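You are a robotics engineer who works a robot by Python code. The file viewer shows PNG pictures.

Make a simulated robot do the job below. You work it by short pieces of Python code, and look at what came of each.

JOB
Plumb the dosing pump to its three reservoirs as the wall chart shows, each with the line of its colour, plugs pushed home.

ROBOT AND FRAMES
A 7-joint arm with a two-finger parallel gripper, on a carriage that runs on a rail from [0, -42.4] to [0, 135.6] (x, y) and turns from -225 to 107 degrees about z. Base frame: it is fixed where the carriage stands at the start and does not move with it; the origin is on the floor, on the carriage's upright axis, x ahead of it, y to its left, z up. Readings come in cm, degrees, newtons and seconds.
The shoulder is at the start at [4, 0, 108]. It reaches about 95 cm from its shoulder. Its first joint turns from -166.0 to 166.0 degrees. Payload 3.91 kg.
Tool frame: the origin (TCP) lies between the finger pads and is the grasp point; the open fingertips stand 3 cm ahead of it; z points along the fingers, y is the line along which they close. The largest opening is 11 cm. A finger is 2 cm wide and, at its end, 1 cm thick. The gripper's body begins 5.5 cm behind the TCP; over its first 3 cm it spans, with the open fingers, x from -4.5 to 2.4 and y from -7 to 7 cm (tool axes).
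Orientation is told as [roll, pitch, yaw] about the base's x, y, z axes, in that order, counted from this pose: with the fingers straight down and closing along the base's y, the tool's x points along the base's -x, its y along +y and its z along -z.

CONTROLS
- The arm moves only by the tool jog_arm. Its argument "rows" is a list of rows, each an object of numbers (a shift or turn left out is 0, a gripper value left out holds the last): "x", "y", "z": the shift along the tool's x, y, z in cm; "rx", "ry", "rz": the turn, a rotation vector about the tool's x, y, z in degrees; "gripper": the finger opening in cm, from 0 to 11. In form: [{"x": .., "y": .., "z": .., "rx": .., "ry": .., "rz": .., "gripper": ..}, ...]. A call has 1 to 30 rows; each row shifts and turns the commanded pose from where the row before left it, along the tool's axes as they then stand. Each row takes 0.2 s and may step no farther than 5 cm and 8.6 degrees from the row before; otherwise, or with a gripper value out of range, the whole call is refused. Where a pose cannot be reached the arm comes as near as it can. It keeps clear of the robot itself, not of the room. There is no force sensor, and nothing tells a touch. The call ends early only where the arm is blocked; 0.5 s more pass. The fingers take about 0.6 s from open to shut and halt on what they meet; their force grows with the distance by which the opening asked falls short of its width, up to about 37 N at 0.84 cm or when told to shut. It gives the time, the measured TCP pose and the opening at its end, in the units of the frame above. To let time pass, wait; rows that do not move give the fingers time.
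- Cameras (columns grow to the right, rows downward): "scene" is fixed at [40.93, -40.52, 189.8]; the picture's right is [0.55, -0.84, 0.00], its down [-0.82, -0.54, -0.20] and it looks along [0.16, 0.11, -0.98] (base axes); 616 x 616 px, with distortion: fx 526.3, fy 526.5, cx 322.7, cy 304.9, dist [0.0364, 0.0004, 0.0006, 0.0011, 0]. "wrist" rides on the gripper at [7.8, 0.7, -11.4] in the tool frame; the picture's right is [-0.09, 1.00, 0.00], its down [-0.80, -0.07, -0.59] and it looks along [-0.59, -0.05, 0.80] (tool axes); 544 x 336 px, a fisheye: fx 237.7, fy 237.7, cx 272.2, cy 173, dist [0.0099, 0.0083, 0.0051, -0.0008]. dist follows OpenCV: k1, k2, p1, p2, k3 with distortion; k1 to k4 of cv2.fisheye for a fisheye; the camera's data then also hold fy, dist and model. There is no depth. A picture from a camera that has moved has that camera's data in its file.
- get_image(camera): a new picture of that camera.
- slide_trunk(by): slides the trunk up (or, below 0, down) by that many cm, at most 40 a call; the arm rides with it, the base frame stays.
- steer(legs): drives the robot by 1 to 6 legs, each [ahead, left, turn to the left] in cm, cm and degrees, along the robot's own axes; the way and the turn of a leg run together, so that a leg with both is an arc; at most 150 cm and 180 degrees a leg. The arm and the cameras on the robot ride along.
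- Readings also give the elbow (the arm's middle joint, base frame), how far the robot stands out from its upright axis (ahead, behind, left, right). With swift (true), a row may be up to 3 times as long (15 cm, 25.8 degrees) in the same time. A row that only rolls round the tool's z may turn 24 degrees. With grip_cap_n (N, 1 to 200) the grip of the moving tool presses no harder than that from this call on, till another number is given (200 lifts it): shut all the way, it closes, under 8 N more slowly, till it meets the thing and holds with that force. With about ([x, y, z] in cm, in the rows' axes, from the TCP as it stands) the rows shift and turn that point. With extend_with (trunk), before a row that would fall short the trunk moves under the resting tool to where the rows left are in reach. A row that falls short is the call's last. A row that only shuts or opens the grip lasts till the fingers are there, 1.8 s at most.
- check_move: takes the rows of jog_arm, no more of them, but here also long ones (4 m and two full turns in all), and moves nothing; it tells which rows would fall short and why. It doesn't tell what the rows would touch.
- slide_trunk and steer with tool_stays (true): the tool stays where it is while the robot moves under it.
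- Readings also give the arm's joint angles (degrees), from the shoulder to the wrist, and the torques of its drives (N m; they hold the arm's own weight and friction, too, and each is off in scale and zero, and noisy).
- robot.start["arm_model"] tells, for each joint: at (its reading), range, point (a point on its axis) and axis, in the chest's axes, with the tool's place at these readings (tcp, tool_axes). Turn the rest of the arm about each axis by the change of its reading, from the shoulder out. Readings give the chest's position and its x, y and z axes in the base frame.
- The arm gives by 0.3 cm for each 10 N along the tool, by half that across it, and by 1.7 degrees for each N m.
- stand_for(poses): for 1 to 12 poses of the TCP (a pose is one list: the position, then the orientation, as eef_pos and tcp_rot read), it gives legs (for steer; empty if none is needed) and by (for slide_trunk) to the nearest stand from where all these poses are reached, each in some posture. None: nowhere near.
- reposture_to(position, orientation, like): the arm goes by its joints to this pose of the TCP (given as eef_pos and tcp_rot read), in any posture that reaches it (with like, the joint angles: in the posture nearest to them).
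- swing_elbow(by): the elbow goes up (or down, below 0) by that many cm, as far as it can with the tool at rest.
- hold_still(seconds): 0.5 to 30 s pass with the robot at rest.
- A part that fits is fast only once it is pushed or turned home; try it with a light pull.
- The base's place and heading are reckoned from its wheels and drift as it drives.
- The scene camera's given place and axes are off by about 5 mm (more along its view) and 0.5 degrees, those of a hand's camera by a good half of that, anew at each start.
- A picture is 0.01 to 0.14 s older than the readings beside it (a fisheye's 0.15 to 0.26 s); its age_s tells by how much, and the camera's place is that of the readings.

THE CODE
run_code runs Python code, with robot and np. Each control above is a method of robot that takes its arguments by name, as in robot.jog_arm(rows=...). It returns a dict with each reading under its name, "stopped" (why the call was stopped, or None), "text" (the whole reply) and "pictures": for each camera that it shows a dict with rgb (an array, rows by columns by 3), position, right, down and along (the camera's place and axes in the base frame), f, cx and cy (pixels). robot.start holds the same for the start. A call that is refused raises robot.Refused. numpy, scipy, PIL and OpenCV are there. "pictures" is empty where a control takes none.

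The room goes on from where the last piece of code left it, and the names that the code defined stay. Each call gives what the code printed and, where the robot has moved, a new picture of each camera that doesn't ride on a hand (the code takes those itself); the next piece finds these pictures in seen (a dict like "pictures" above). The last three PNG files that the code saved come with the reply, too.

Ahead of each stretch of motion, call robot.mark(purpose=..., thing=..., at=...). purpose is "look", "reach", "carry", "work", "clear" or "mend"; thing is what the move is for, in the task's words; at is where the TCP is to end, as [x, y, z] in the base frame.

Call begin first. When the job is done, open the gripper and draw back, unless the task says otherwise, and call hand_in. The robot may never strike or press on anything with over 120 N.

Request:
begin()

```text
The code runs in /workdir/runs/start0.
time: 0.0
eef_pos: [30.71, -35.07, 123.87]
tcp_rot: [0.0, 0.0, 0.0]
finger_gap: 11.01
joint angles: [61.1, 6.3, 9.4, 91.4, -1.0, 82.3, -51.6]
joint torques: [0.66, -12.74, -0.33, -8.09, 0.11, 0.03, -0.05]
elbow: [8.62, -6.64, 145.16]
trunk travel left (down, up): [-52.5, 6.5]
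robot x, y, heading: [-0.19, -0.14, 0.1]
stands out: [36.2, 20.9, 156.6, 63.4]
chest position: [-0.07, 0.04, 108.0]
chest axes: [[1.0, 0.0, 0.0], [0.0, 1.0, 0.0], [0.0, 0.0, 1.0]]
at 0 s; pictures: scene
```

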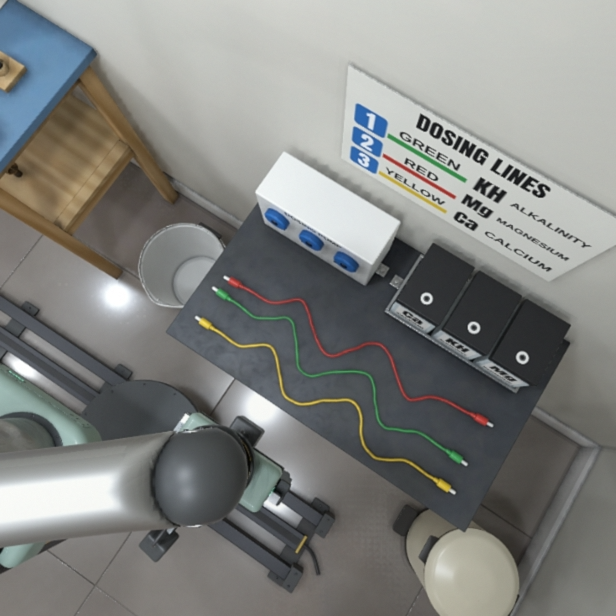

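```python
import json, cv2
from PIL import Image
s=robot.start
for k,v in s.items():
    if k not in('pictures','text'): print(k,v)
p=s['pictures']['scene']
print({k:v for k,v in p.items() if k!='rgb'})
Image.fromarray(p['rgb']).crop((150,120,600,550)).resize((1350,1290),Image.LANCZOS).save('a.png')
w=robot.get_image(camera='wrist')
pw=w['pictures']['wrist']
print({k:v for k,v in pw.items() if k!='rgb'})
Image.fromarray(pw['rgb']).resize((1088,672),Image.LANCZOS).save('b.png')
```

```text
stopped None
time 0.0
eef_pos [30.71, -35.07, 123.87]
tcp_rot [0.0, 0.0, 0.0]
finger_gap 11.01
joint angles [61.1, 6.3, 9.4, 91.4, -1.0, 82.3, -51.6]
joint torques [0.66, -12.74, -0.33, -8.09, 0.11, 0.03, -0.05]
elbow [8.62, -6.64, 145.16]
trunk travel left (down, up) [-52.5, 6.5]
robot x, y, heading [-0.19, -0.14, 0.1]
stands out [36.2, 20.9, 156.6, 63.4]
chest position [-0.07, 0.04, 108.0]
chest axes [[1.0, 0.0, 0.0], [0.0, 1.0, 0.0], [0.0, 0.0, 1.0]]
arm_model {'at': [61.11, 6.33, 9.37, 91.44, -1.03, 82.31, -51.65], 'range': [[-164.0, 164.0], [-84.0, 118.0], [-147.0, 147.0], [2.0, 147.0], [-164.0, 164.0], [-115.0, 115.0], [-172.0, 172.0]], 'point': [[4.0, 0.0, -16.0], [4.0, 0.0, 0.0], [4.61, -1.1, 11.33], [8.35, -6.61, 37.36], [15.69, -16.01, 39.56], [30.74, -35.04, 36.29], [30.74, -35.04, 29.29]], 'axis': [[0.0, 0.0, -1.0], [0.8756, 0.4831, 0.0], [0.0532, -0.0965, 0.9939], [0.7857, 0.6183, 0.0179], [0.6148, -0.7773, -0.1337], [0.7843, 0.6203, 0.0001], [0.0001, 0.0, -1.0]], 'slides': [False, False, False, False, False, False, False], 'tcp': [30.75, -35.04, 15.79], 'tool_axes': [[-1.0, 0.0002, -0.0001], [0.0002, 1.0, 0.0], [0.0001, 0.0, -1.0]]}
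{'position': array([ 40.93, -40.52, 189.8 ]), 'right': array([ 0.5472, -0.837 ,  0.    ]), 'down': array([-0.8208, -0.5366, -0.1956]), 'along': array([ 0.1638,  0.1071, -0.9807]), 'f': 526.3, 'cx': 322.7, 'cy': 304.9, 'fy': 526.5, 'dist': array([0.0364, 0.0004, 0.0006, 0.0011, 0.    ]), 'model': 'radial', 'age_s': 0.131}
{'position': array([ 22.79, -34.41, 135.12]), 'right': array([ 0.0879,  0.9961, -0.001 ]), 'down': array([ 0.801 , -0.0701,  0.5946]), 'along': array([ 0.5922, -0.053 , -0.804 ]), 'f': 237.7, 'cx': 272.2, 'cy': 173.0, 'fy': 237.7, 'dist': array([ 0.0099,  0.0083,  0.0051, -0.0008]), 'model': 'fisheye', 'age_s': 0.189}
at 0 s; pictures: a.png, b.png
```

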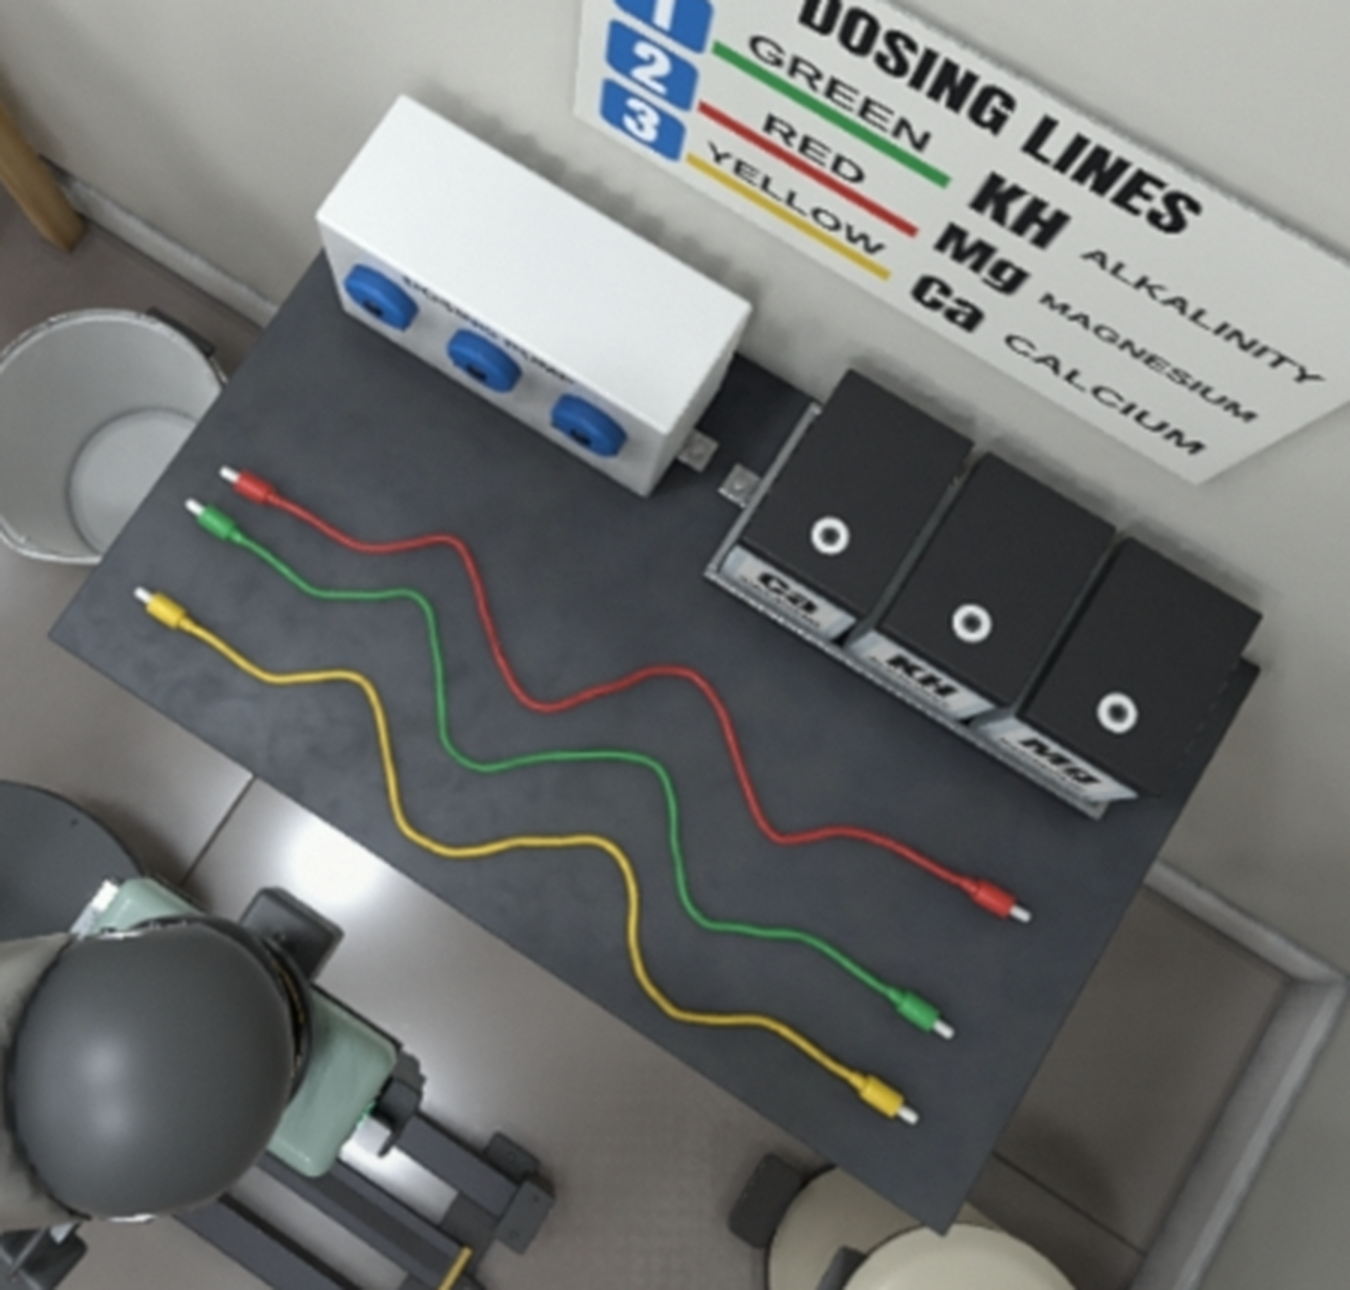

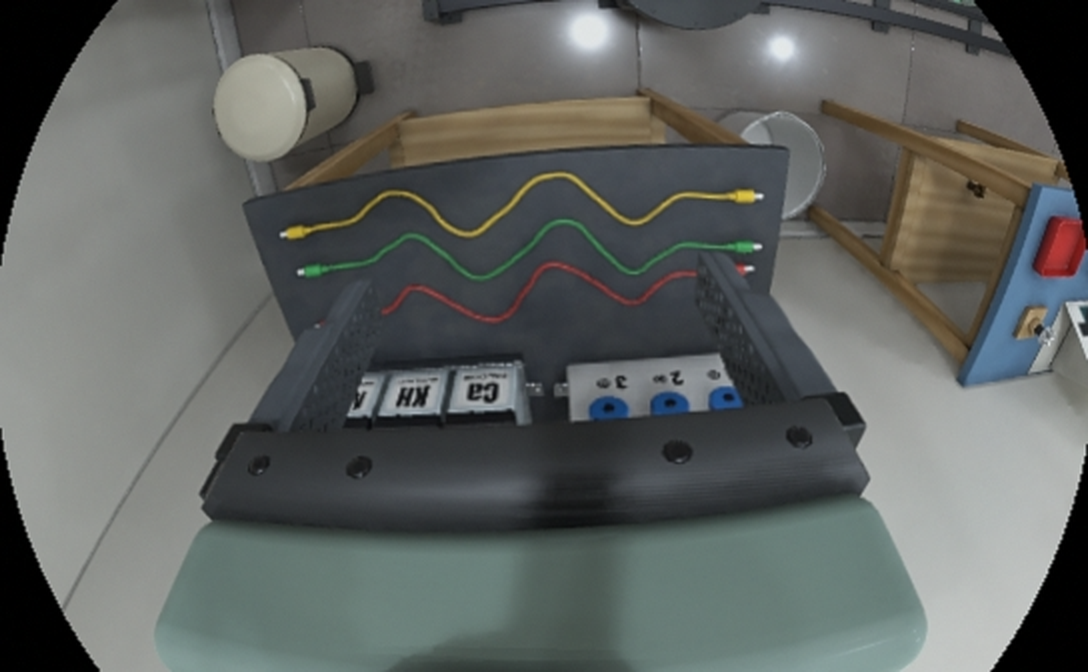

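```python
from scipy.spatial.transform import Rotation as Rot
def Kof(p): return np.array([[p['f'],0,p['cx']],[0,p.get('fy',p['f']),p['cy']],[0,0,1.]])
def Rof(p): return np.array([p['right'],p['down'],p['along']]).T
def ray(p,u,v):
    pt=np.array([[[u,v]]],float)
    if p['model']=='fisheye': n=cv2.fisheye.undistortPoints(pt,Kof(p),np.array(p['dist'],float))[0,0]
    else: n=cv2.undistortPoints(pt,Kof(p),np.array(p['dist'],float))[0,0]
    d=Rof(p)@np.array([n[0],n[1],1.]); return np.array(p['position'],float),d/np.linalg.norm(d)
def proj(p,X):
    X=np.atleast_2d(np.array(X,float)); c=(X-p['position'])@Rof(p)
    if p['model']=='fisheye': return cv2.fisheye.projectPoints(c[None],np.zeros(3),np.zeros(3),Kof(p),np.array(p['dist'],float))[0][0]
    return cv2.projectPoints(c,np.zeros(3),np.zeros(3),Kof(p),np.array(p['dist'],float))[0][:,0]
def onplane(p,u,v,val,ax=2):
    o,d=ray(p,u,v); return o+d*(val-o[ax])/d[ax]
def tri(obs):
    A=np.zeros((3,3));b=np.zeros(3);rs=[]
    for p,u,v in obs:
        o,d=ray(p,u,v);M=np.eye(3)-np.outer(d,d);A+=M;b+=M@o;rs.append((o,M))
    X=np.linalg.solve(A,b); return X,[round(float(np.linalg.norm(M@(X-o))),2) for o,M in rs]
def crop(p,box,k,name,grid=0):
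    im=Image.fromarray(p['rgb']).crop(box).resize(((box[2]-box[0])*k,(box[3]-box[1])*k),Image.BICUBIC)
    if grid:
        from PIL import ImageDraw
        d=ImageDraw.Draw(im)
        for x in range(-(-box[0]//grid)*grid,box[2],grid):
            X=(x-box[0]+.5)*k; d.line([X,0,X,8],fill=(255,0,255)); d.text((X+2,8),str(x),fill=(255,0,255))
        for y in range(-(-box[1]//grid)*grid,box[3],grid):
            Y=(y-box[1]+.5)*k; d.line([0,Y,8,Y],fill=(255,0,255)); d.text((10,Y-5),str(y),fill=(255,0,255))
    im.save(name)
np.set_printoptions(precision=2,suppress=True)
ps0=s['pictures']['scene']; pw0=pw
def avg(cam,n=6):
    L=[robot.get_image(camera=cam)['pictures'][cam] for i in range(n)]
    p=dict(L[-1]); p['rgb']=np.mean([l['rgb'].astype(float) for l in L],0).round().astype(np.uint8); return p
ps0=avg('scene'); pw0=avg('wrist')
crop(pw0,(270,80,400,220),9,'a.png',10)
crop(pw0,(110,80,280,220),8,'b.png',10)
crop(ps0,(180,190,380,350),7,'c.png',10)
print(robot.get_image(camera='wrist')['text'])
```

```text
taken
at 0 s; pictures: a.png, b.png, c.png
```

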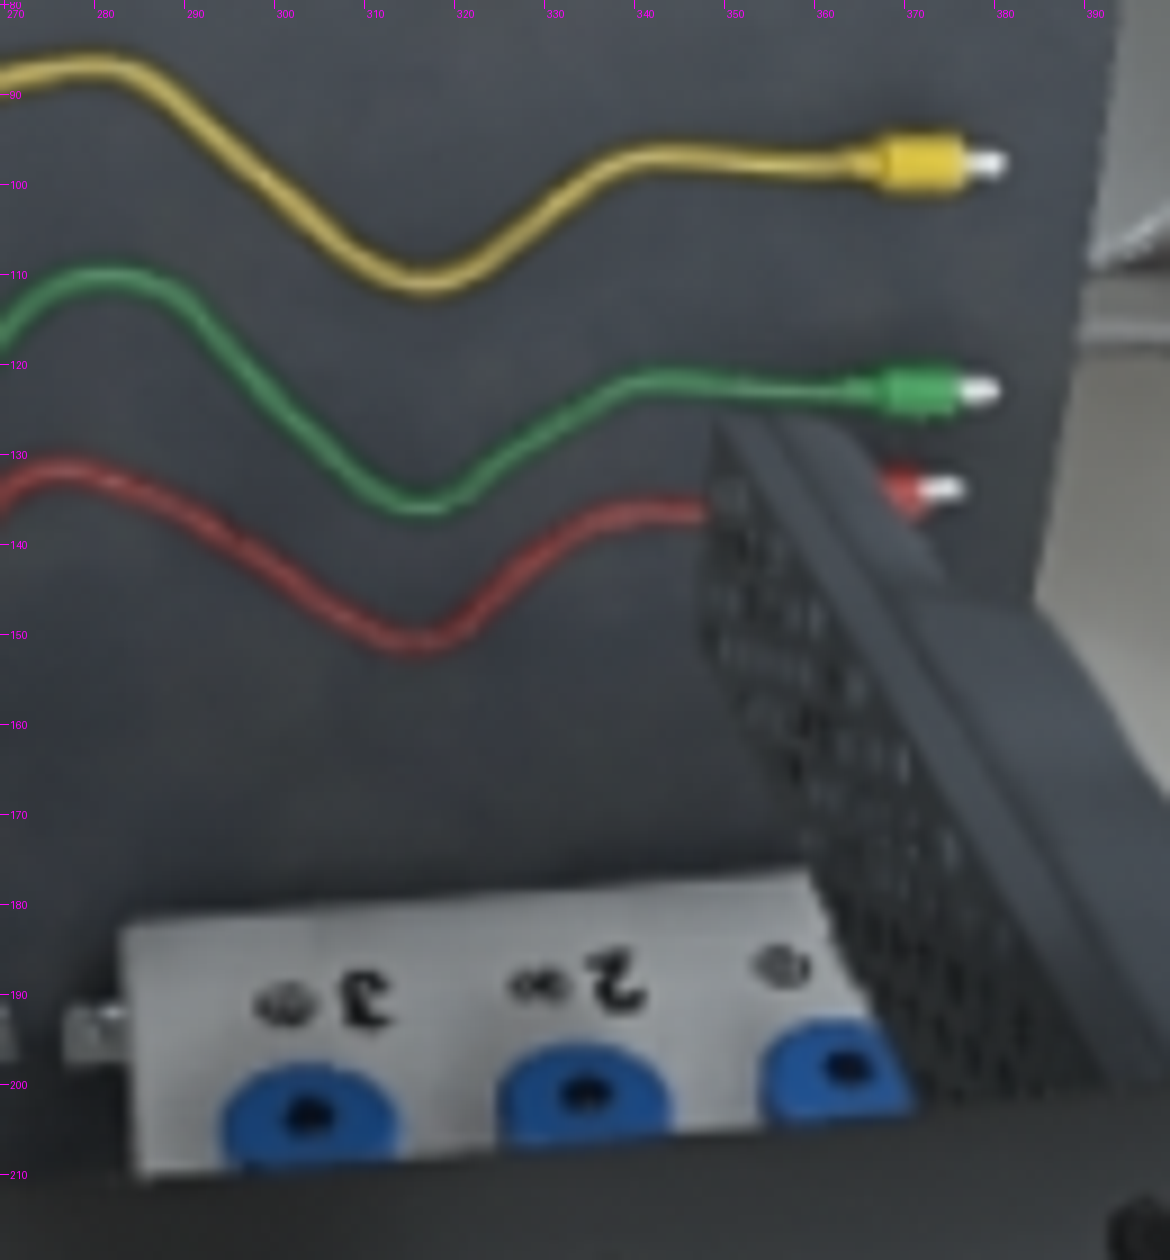

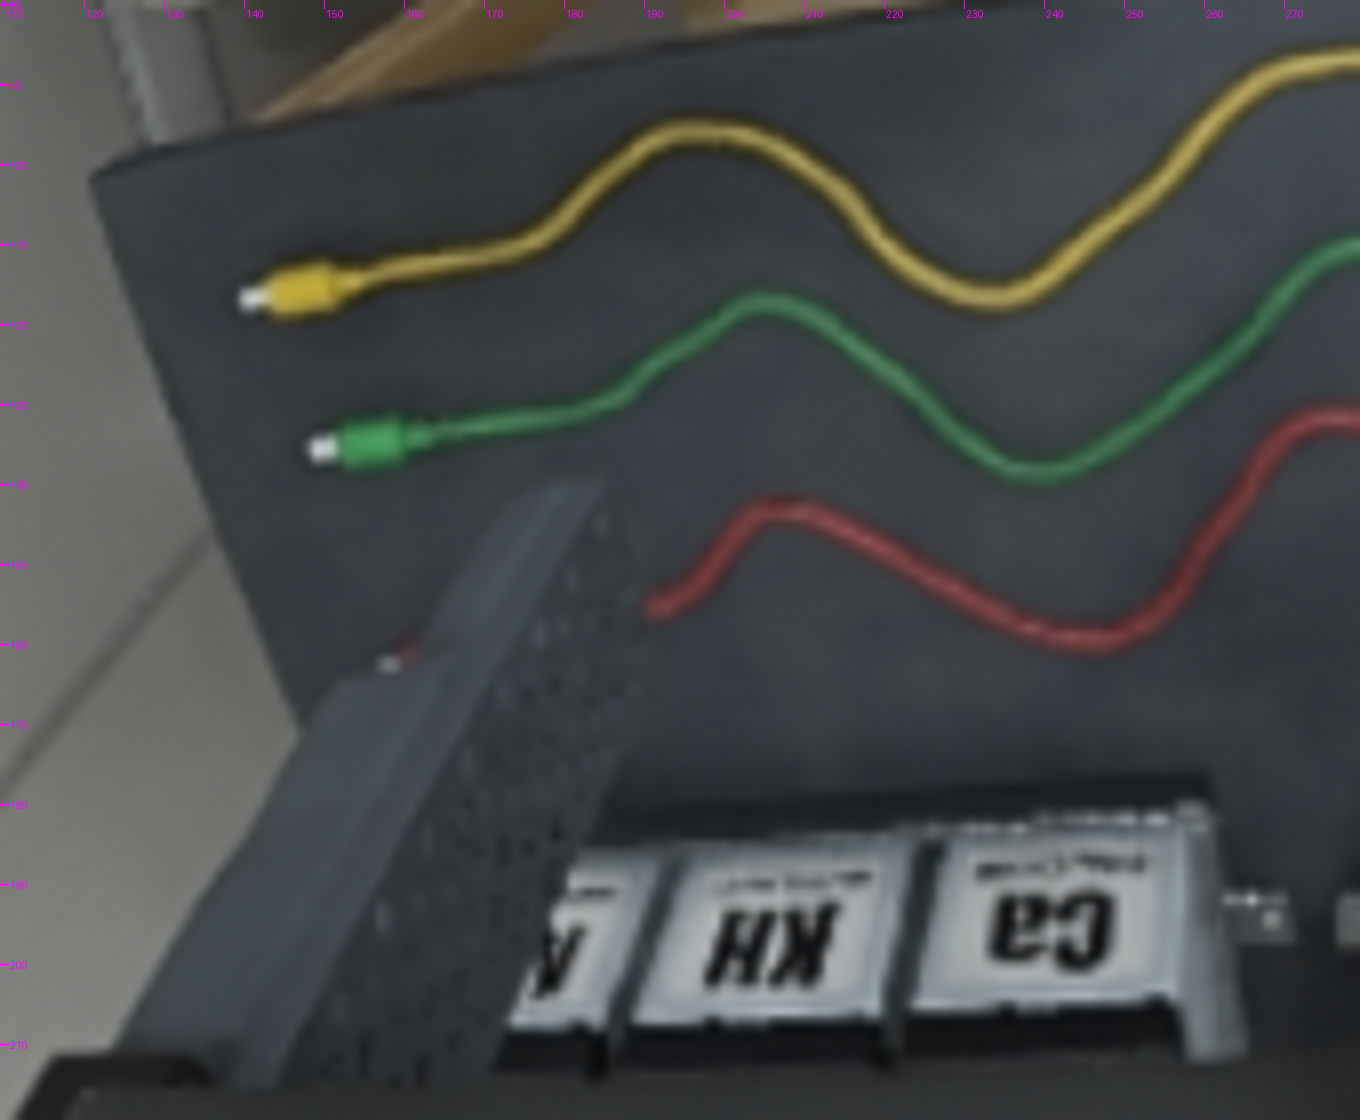

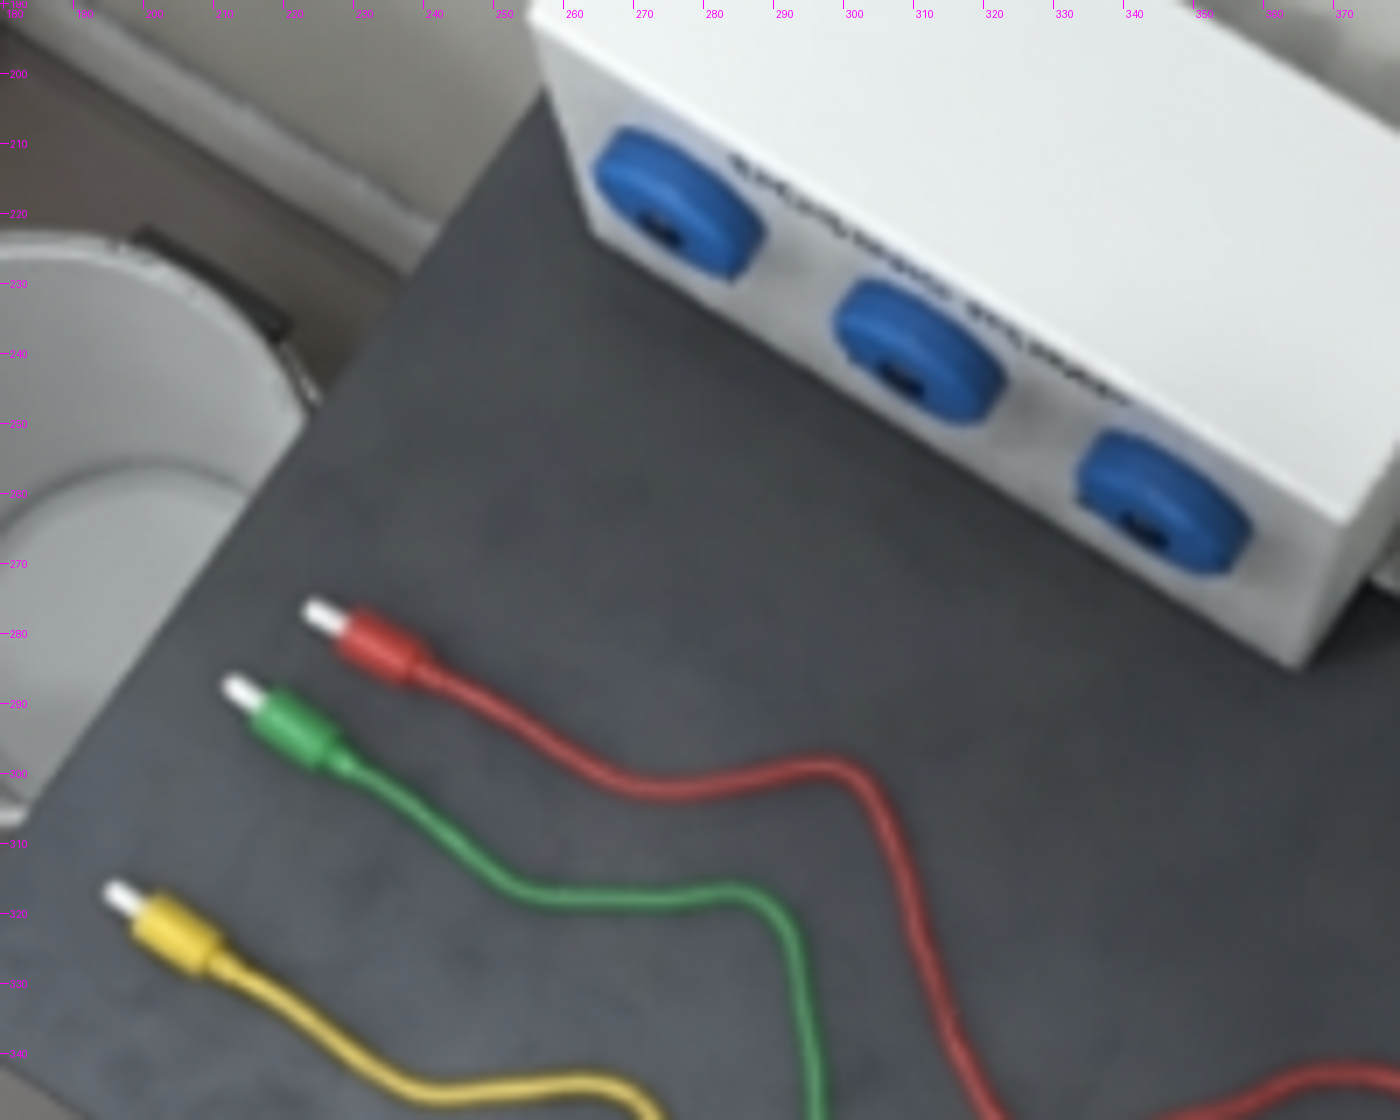

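```python
crop(ps0,(380,230,580,400),7,'a.png',10)
crop(ps0,(410,390,510,530),9,'b.png',10)
def blobs(p,box,f,mina=3):
    im=p['rgb'][box[1]:box[3],box[0]:box[2]].astype(float)
    m=f(im).astype(np.uint8); n,l,st,c=cv2.connectedComponentsWithStats(m)
    return [(round(c[i][0]+box[0],2),round(c[i][1]+box[1],2),int(st[i][4])) for i in range(1,n) if st[i][4]>=mina]
wh=lambda im: im.min(2)>150
print(blobs(ps0,(190,270,235,325),wh),blobs(ps0,(440,410,500,500),wh))
print(blobs(pw0,(372,90,383,140),wh),blobs(pw0,(135,110,165,165),wh))
for n,a,b in [('Y L',(196.3,317.6),(379,97.6)),('G L',(213.6,288.3),(378.3,122.9)),('R L',(225.3,277.6),(374.2,133.8)),('Y R',(452.6,491.3),(140.8,116.6)),('G R',(464.3,462.6),(149.7,135.4)),
 ('head3',(343,265.5),(303.8,203.4)),('head2',(308,244),(334.6,201)),('head1',(273.7,222.6),(363.8,198.2)),('pumpcorner',(364.7,284.8),(283,182)),('tablecorner',(464.7,531),(120.5,101.5)),('tablecorner',(166,332),(394.5,73.5))]:
    print(n,tri([(ps0,*a),(pw0,*b)]))
```

```text
[(np.float64(196.22), np.float64(277.36), 235), (np.float64(226.0), np.float64(277.8), 15), (np.float64(214.56), np.float64(288.72), 18), (np.float64(197.16), np.float64(317.95), 19)] [(np.float64(489.62), np.float64(424.15), 13), (np.float64(464.2), np.float64(462.93), 15), (np.float64(452.14), np.float64(491.36), 14)]
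[(np.float64(378.71), np.float64(97.57), 7), (np.float64(378.25), np.float64(122.75), 8), (np.float64(374.0), np.float64(133.62), 8)] [(np.float64(141.2), np.float64(116.6), 5), (np.float64(150.0), np.float64(135.5), 6)]
Y L (array([42.59, -7.52, 77.96]), [0.5, 0.5])
G L (array([49.83, -7.05, 78.5 ]), [0.51, 0.51])
R L (array([53.14, -7.88, 78.64]), [0.55, 0.55])
Y R (array([ 41.3 , -70.61,  81.34]), [0.78, 0.78])
G R (array([ 47.25, -69.96,  81.14]), [0.8, 0.8])
head3 (array([ 66.18, -29.37,  90.63]), [0.65, 0.65])
head2 (array([ 66.18, -21.19,  90.58]), [0.6, 0.6])
head1 (array([ 66.26, -12.96,  90.39]), [0.57, 0.57])
pumpcorner (array([ 68.01, -34.38,  78.93]), [0.79, 0.79])
tablecorner (array([ 36.24, -76.44,  80.16]), [0.79, 0.79])
tablecorner (array([36.35, -3.02, 76.14]), [0.18, 0.18])
at 0 s; pictures: a.png, b.png
```

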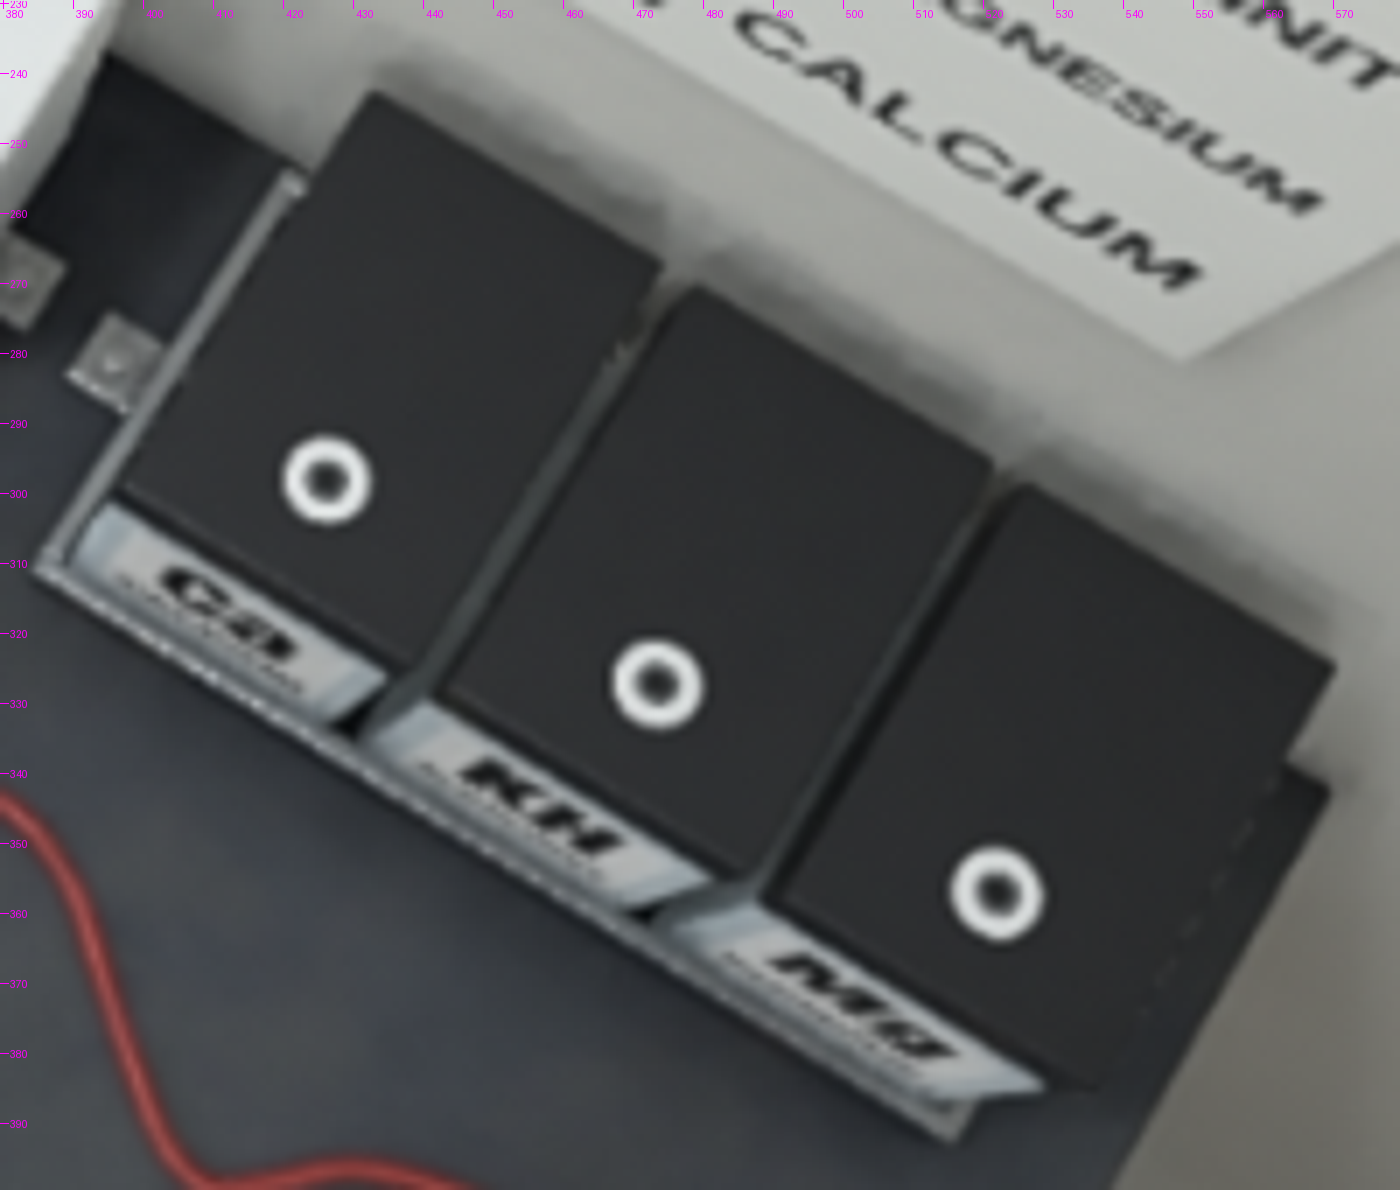

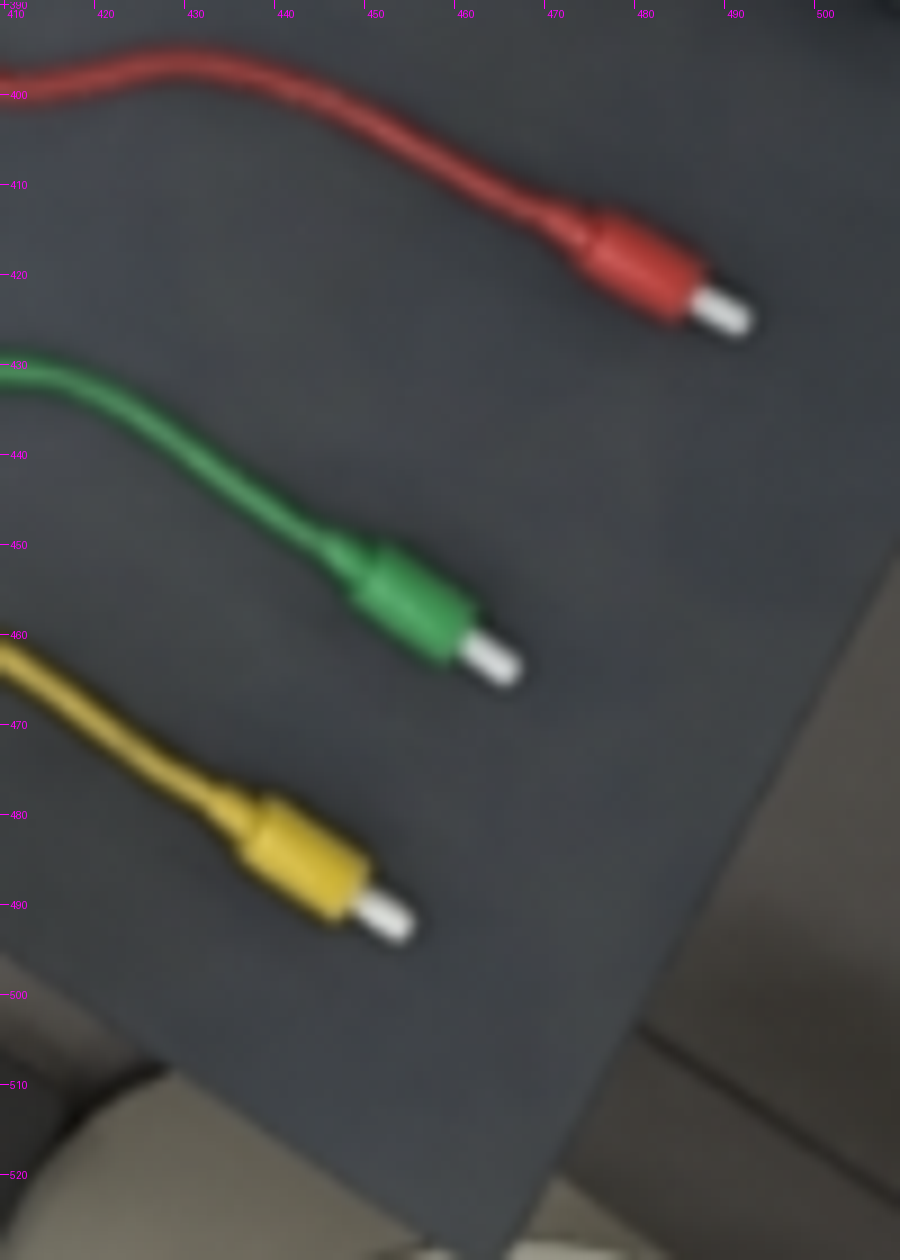

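```python
R0=np.diag([-1.,1,-1])
def rpy2R(r): return Rot.from_euler('xyz',r,degrees=True).as_matrix()@R0
def R2rpy(R): return Rot.from_matrix(R@R0.T).as_euler('xyz',degrees=True)
am=s['arm_model']; AX=np.array(am['axis']);AX/=np.linalg.norm(AX,axis=1)[:,None];PT=np.array(am['point']);Q0=np.array(am['at']);RG=np.array(am['range'])
def fk(q,chest=np.array([0,0,108.])):
    R=np.eye(3);t=np.zeros(3);pts=[]
    for i in range(7):
        pts.append(R@PT[i]+t+chest)
        Ri=Rot.from_rotvec(AX[i]*np.radians(q[i]-Q0[i])).as_matrix()
        t=R@(PT[i]-Ri@PT[i])+t;R=R@Ri
    return R@np.array(am['tcp'])+t+chest,R@np.array(am['tool_axes']).T,np.array(pts)
from scipy.optimize import least_squares
def ik(P,R,q0,chest=np.array([0,0,108.]),w=0.003):
    def f(q):
        p,r,_=fk(q,chest); return np.r_[p-P,Rot.from_matrix(r@R.T).as_rotvec()*30,w*(q-q0)]
    r=least_squares(f,np.clip(q0,RG[:,0]+1e-3,RG[:,1]-1e-3),bounds=(RG[:,0],RG[:,1])); return r.x,np.linalg.norm(r.fun[:6])
def Rplug(d,up,t):
    # tool axes for plug direction d, 'up' = side of the plug on which the hand stands; camera toward the tip
    d=np.array(d,float);d/=np.linalg.norm(d);up=np.array(up,float);up-=d*(up@d);up/=np.linalg.norm(up)
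    c,s_=np.cos(np.radians(t)),np.sin(np.radians(t))
    z=d*s_-up*c;x=d*c+up*s_;return np.array([x,np.cross(z,x),z]).T
def track(q,poses,chest):
    for nm,P,R in poses:
        p0,r0,_=fk(q,chest);rv=Rot.from_matrix(R@r0.T).as_rotvec();me=0
        for a in np.linspace(0,1,11)[1:]:
            q,e=ik(p0+(np.array(P)-p0)*a,Rot.from_rotvec(rv*a).as_matrix()@r0,q,chest);me=max(me,e)
        print(nm,q.round(0),round(me,2),fk(q,chest)[2][3].round(0))
    return q
RL=Rplug([0,1,0],[0,0,1],45);RP=Rplug([1,0,0],[0,0,1],45);RR=Rplug([0,-1,0],[0,0,1],45);RV=Rplug([0,0,-1],[-1,-.3,0],45)
print(R2rpy(RL),R2rpy(RP),R2rpy(RR),R2rpy(RV))
for cy in (0,10):
  print(cy)
  q=track(Q0,[('redL',(53,-11.6,82),RL),('p2',(64.5,-20,87),RP),('grL',(50,-11,82),RL),('p1',(64.5,-12,87),RP),('yL',(42.5,-11,82),RL),('p3',(64.5,-28,87),RP)],np.array([0,cy,108.]))
q=track(q,[('yR',(41,-66,82),RR),('Ca',(68,-48,98),RV),('gR',(47,-66,82),RR),('KH',(68,-58,98),RV),('rR',(56,-66,82),RR),('Mg',(68,-68,98),RV)],np.array([0,-38,108.]))
T=np.array(s['eef_pos']);Rt=rpy2R(s['tcp_rot'])
for y in (5.5,-5.5):
  print(proj(pw0,[T+Rt@np.array([x,y,z]) for x,z in [(1,3),(-1,3),(1,0),(-1,0),(1,-3)]]).round(1).tolist())
g=dict(pw0);g['rgb']=(255*(pw0['rgb']/255.)**.6).astype(np.uint8)
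crop(g,(330,110,440,230),9,'a.png',10);crop(g,(100,120,210,240),9,'b.png',10)
```

```text
[  0.  45. -90.] [  0.  45. 180.] [ 0. 45. 90.] [  0.  -45.   16.7]
0
redL [36. 58. 12. 92. 34. 59. 37.] 0.0 [ 32. -20. 125.]
p2 [ 28.  46.   6. 106. 135.  19.  23.] 0.0 [ 31. -14. 132.]
grL [31. 54.  2. 99. 43. 60. 28.] 0.0 [ 33. -17. 127.]
p1 [ 11.  44.  -4. 111. 148.  23.  22.] 0.0 [ 33.  -6. 133.]
yL [ 27.  50.  -8. 112.  50.  60.  14.] 0.0 [ 32. -15. 129.]
p3 [ 27.  50.  -5.  98. 110.  26.  48.] 0.0 [ 32. -15. 130.]
10
redL [41. 63.  7. 79. 30. 71. 36.] 0.0 [ 31. -13. 122.]
p2 [ 43.  51.  14.  96. 102.  15.  44.] 0.0 [ 28. -11. 129.]
grL [40. 59.  3. 86. 34. 69. 30.] 0.0 [ 31. -12. 124.]
p1 [ 28.  47.   3. 104. 127.  20.  30.] 0.0 [ 31.  -4. 131.]
yL [38. 54. -6. 99. 39. 67. 18.] 0.0 [ 30. -11. 127.]
p3 [36. 56. -5. 84. 88. 30. 66.] 0.0 [ 31. -10. 126.]
yR [-25.  65. -51. 125. 164.   0. 104.] 0.0 [ 37. -26. 122.]
Ca [ 47.  44.  43. 102. 164.  -5. 156.] 0.0 [ 25. -57. 134.]
gR [ 16.  49.  -2. 114.  91. -41. 156.] 0.0 [ 34. -47. 130.]
KH [ 60.  52.  51.  94. 162. -14. 146.] 0.0 [ 22. -63. 130.]
rR [ 20.  56.   7.  96. 100. -49. 141.] 0.0 [ 36. -49. 126.]
Mg [ 66.  60.  55.  82. 162. -26. 136.] 0.0 [ 21. -68. 125.]
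[[352.5, 124.8], [350.2, 149.9], [367.0, 147.1], [362.6, 174.9], [386.3, 179.3]]
[[193.2, 137.2], [200.1, 160.9], [179.7, 161.0], [189.1, 186.8], [162.1, 194.3]]
at 0 s; pictures: a.png, b.png
```

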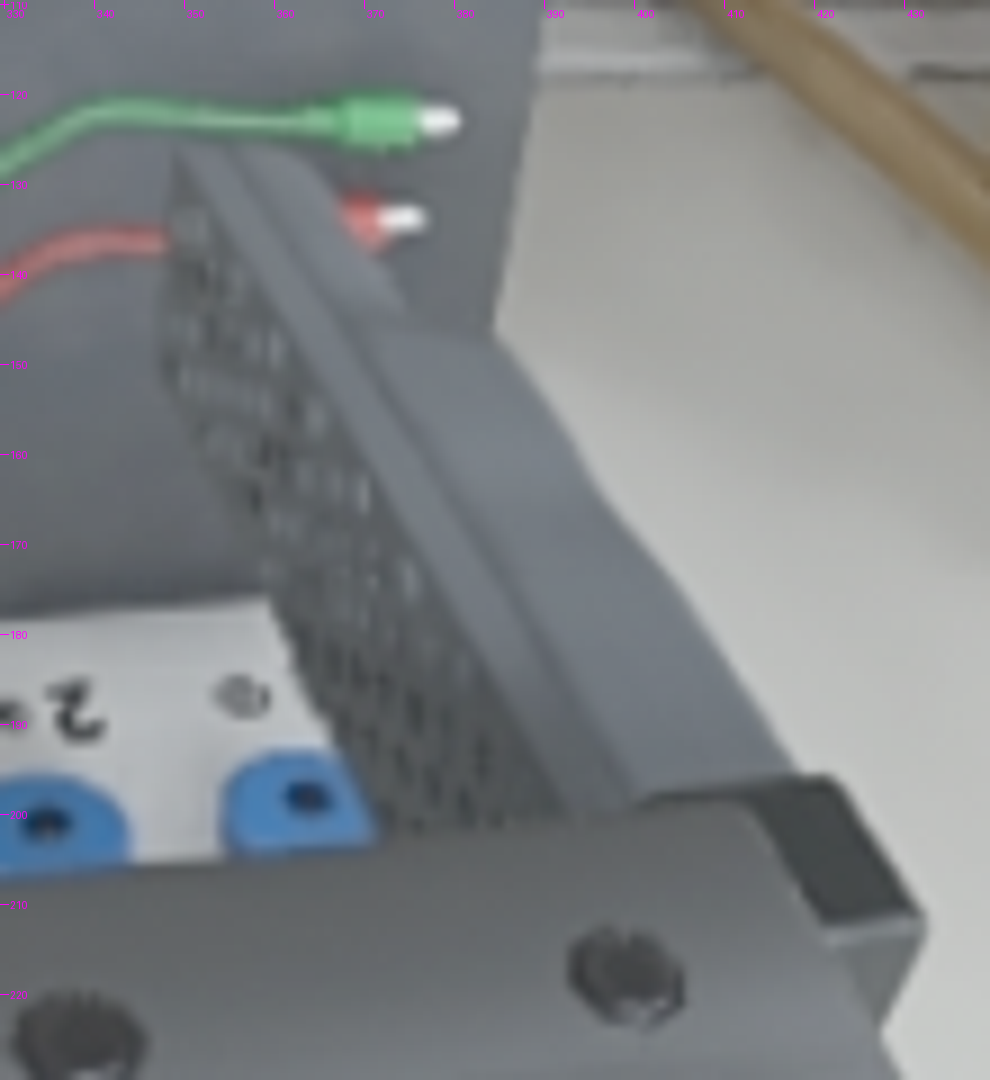

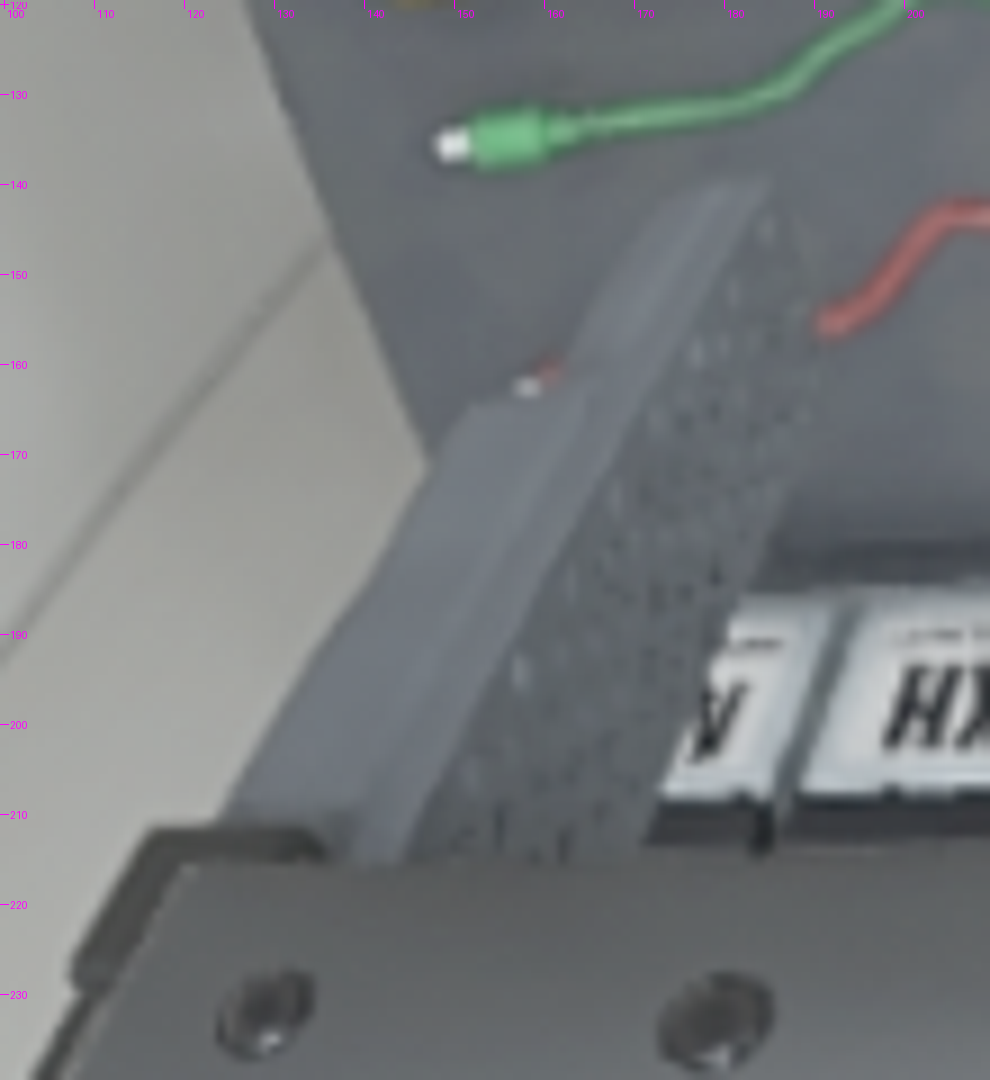

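```python
from scipy.spatial.transform import Slerp
cmd={'P':np.array(s['eef_pos'],float),'R':rpy2R(s['tcp_rot']),'g':11.}
last=s
def mkrows(poses,P=None,R=None):
    P=cmd['P'] if P is None else P;R=cmd['R'] if R is None else R;rows=[]
    for p,r,g in poses:
        d=R.T@(p-P);rv=np.degrees(Rot.from_matrix(R.T@r).as_rotvec())
        row=dict(x=float(d[0]),y=float(d[1]),z=float(d[2]),rx=float(rv[0]),ry=float(rv[1]),rz=float(rv[2]))
        if g is not None: row['gripper']=float(g)
        rows.append(row);P,R=p,r
    return rows
def plan(ctrl,Rs=None,g=None,v=4.0,w=7.5,rwin=(0,1),gat=0,ease=True):
    # Bezier curve of the TCP through control points, orientation slerped through Rs
    C=np.array([cmd['P']]+[np.array(c,float) for c in ctrl]);u=np.linspace(0,1,400)
    from math import comb
    n=len(C)-1;B=sum(comb(n,i)*(u**i*(1-u)**(n-i))[:,None]*C[i] for i in range(n+1))
    L=np.r_[0,np.cumsum(np.linalg.norm(np.diff(B,axis=0),axis=1))]
    Rl=[cmd['R']]+([cmd['R']] if Rs is None else (Rs if isinstance(Rs,list) else [Rs]))
    an=np.r_[0,np.cumsum([np.degrees(Rot.from_matrix(Rl[i].T@Rl[i+1]).magnitude())+1e-6 for i in range(len(Rl)-1)])]
    sl=Slerp(an/an[-1],Rot.from_matrix(np.array(Rl)))
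    fr=L/L[-1] if L[-1]>1e-6 else u
    a=np.clip((fr-rwin[0])/(rwin[1]-rwin[0]),0,1)
    cost=np.r_[0,np.cumsum(np.maximum(np.diff(L)/v,np.diff(a)*an[-1]/w)+1e-9)]
    N=max(1,int(np.ceil(cost[-1]+(1 if ease and cost[-1]>2 else 0))))
    wt=np.ones(N)
    if ease and N>=3: wt[0]=wt[-1]=.5
    cs=np.cumsum(wt)/wt.sum()*cost[-1];out=[]
    for i,c in enumerate(cs):
        p=np.array([np.interp(c,cost,B[:,k]) for k in range(3)]);aa=np.clip(np.interp(c,cost,a),0,1)
        out.append((p,sl(aa).as_matrix(),g if (g is not None and i>=gat*(N-1)) else None))
    return out
def run(poses,**kw):
    global last
    for i in range(0,len(poses),30):
        ch=poses[i:i+30];last=robot.jog_arm(rows=mkrows(ch),**kw)
        cmd['P'],cmd['R']=ch[-1][0].copy(),ch[-1][1].copy()
        if last['stopped']: print('STOPPED',last['text']);break
    rep()
    return last
def rep():
    e=np.array(last['eef_pos'])-cmd['P'];er=np.degrees(Rot.from_matrix(rpy2R(last['tcp_rot'])@cmd['R'].T).as_rotvec())
    print('t',last['time'],'pos',last['eef_pos'],'err',e,er,'gap',last['finger_gap'],'q',last['joint angles'],'chest',last['chest position'],'tq',last['joint torques'])
V={}
def snap(name,n=6):
    p=avg('wrist',n);p['T']=np.array(last['eef_pos'],float);p['Rt']=rpy2R(last['tcp_rot']);p['gap']=last['finger_gap'];p['cP']=cmd['P'].copy();p['cR']=cmd['R'].copy();V[name]=p;return p
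def show(p,name='a.png',k=2,gam=0.8):
    Image.fromarray((255*(p['rgb']/255.)**gam).astype(np.uint8)).resize((p['rgb'].shape[1]*k,p['rgb'].shape[0]*k),Image.BICUBIC).save(name)
snap('start')
G=onplane(ps0,233.7,282,79.5);print(G, onplane(ps0,226,277.8,79.5))
pre=G-2.95*RL[:,2]+np.array([0,-1,8])
pl=plan([pre],RL,g=3.2);print(len(pl),pre)
print(robot.check_move(rows=mkrows(pl))['text'])
pl2=pl+[(pre+[0,1,-8],RL,None),(pre+[0,-4,-2],RL,None),(np.array([58,-20,87.]),RP,None),(np.array([64.5,-20,87.]),RP,None)]
print(robot.check_move(rows=mkrows(pl2)))
```

```text
[53.07 -9.67 79.5 ] [52.92 -7.75 79.5 ]
15 [ 53.07 -12.76  89.59]
every row is in reach
{'stopped': None, 'text': 'every row is in reach', 'every row is in reach': '', 'pictures': {}}
at 0 s; pictures: scene
```

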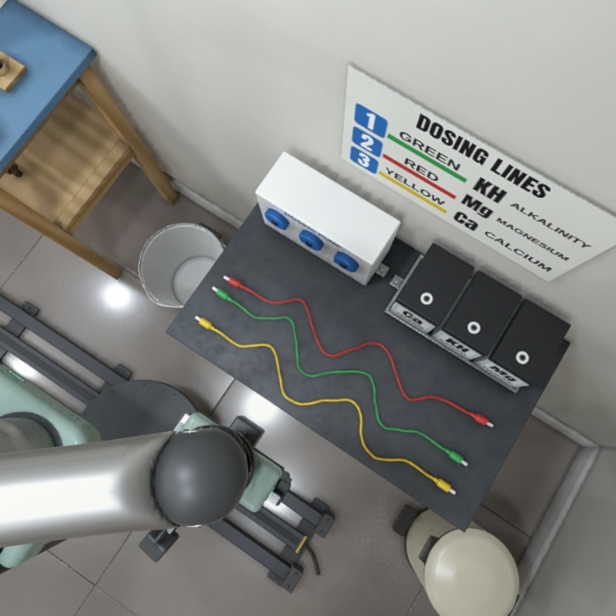

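```python
robot.mark(purpose='reach',thing='red line, pump-end plug',at=[53.1,-11.8,81.6])
pl=plan([pre],RL,g=3.2)
run(pl[:9]);show(snap('mid'),'a.png')
run(pl[9:]);show(snap('preR'),'b.png')
```

```text
t 2.3 pos [44.25, -21.25, 103.17] err [-0.04  0.27  0.12] [-0.18  0.21 -0.  ] gap 3.17 q [42.4, 29.7, 9.8, 96.7, 12.8, 77.5, 14.5] chest [-0.08, 0.03, 108.0] tq [0.91, -19.16, 0.77, -6.27, 0.55, 0.42, -0.08]
t 4.0 pos [52.98, -12.75, 89.57] err [-0.09  0.01 -0.02] [-0.2  -0.14 -0.24] gap 3.17 q [37.1, 49.0, 11.2, 94.1, 33.7, 65.3, 40.1] chest [-0.07, 0.04, 107.98] tq [1.04, -22.68, 1.79, -4.81, 0.69, 0.56, -0.08]
at 4 s; pictures: scene, a.png, b.png
```

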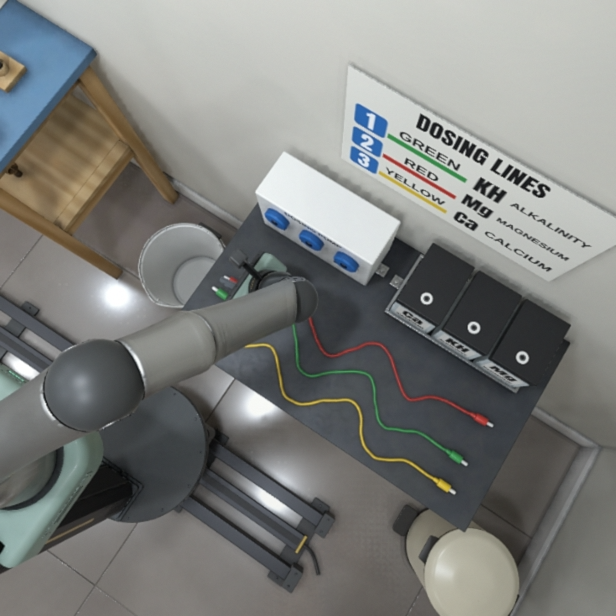

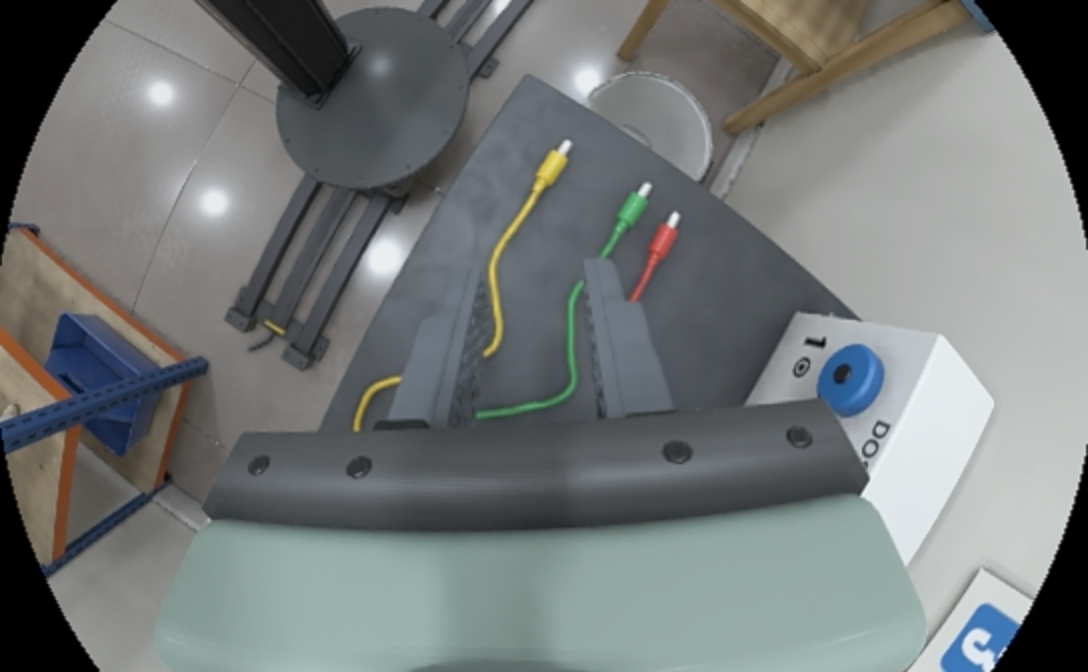

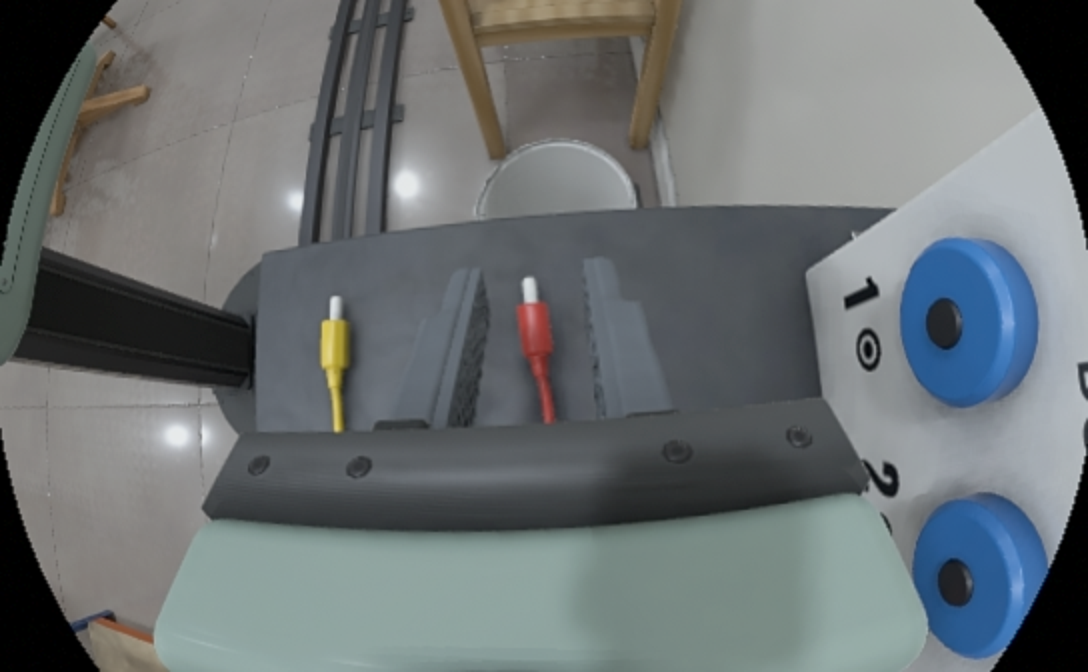

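```python
crop(V['preR'],(395,110,535,320),6,'a.png',10)
crop(V['preR'],(120,115,320,215),7,'b.png',10)
crop(V['mid'],(365,145,505,225),10,'c.png',10)
```

```text
at 4 s; pictures: a.png, b.png, c.png
```

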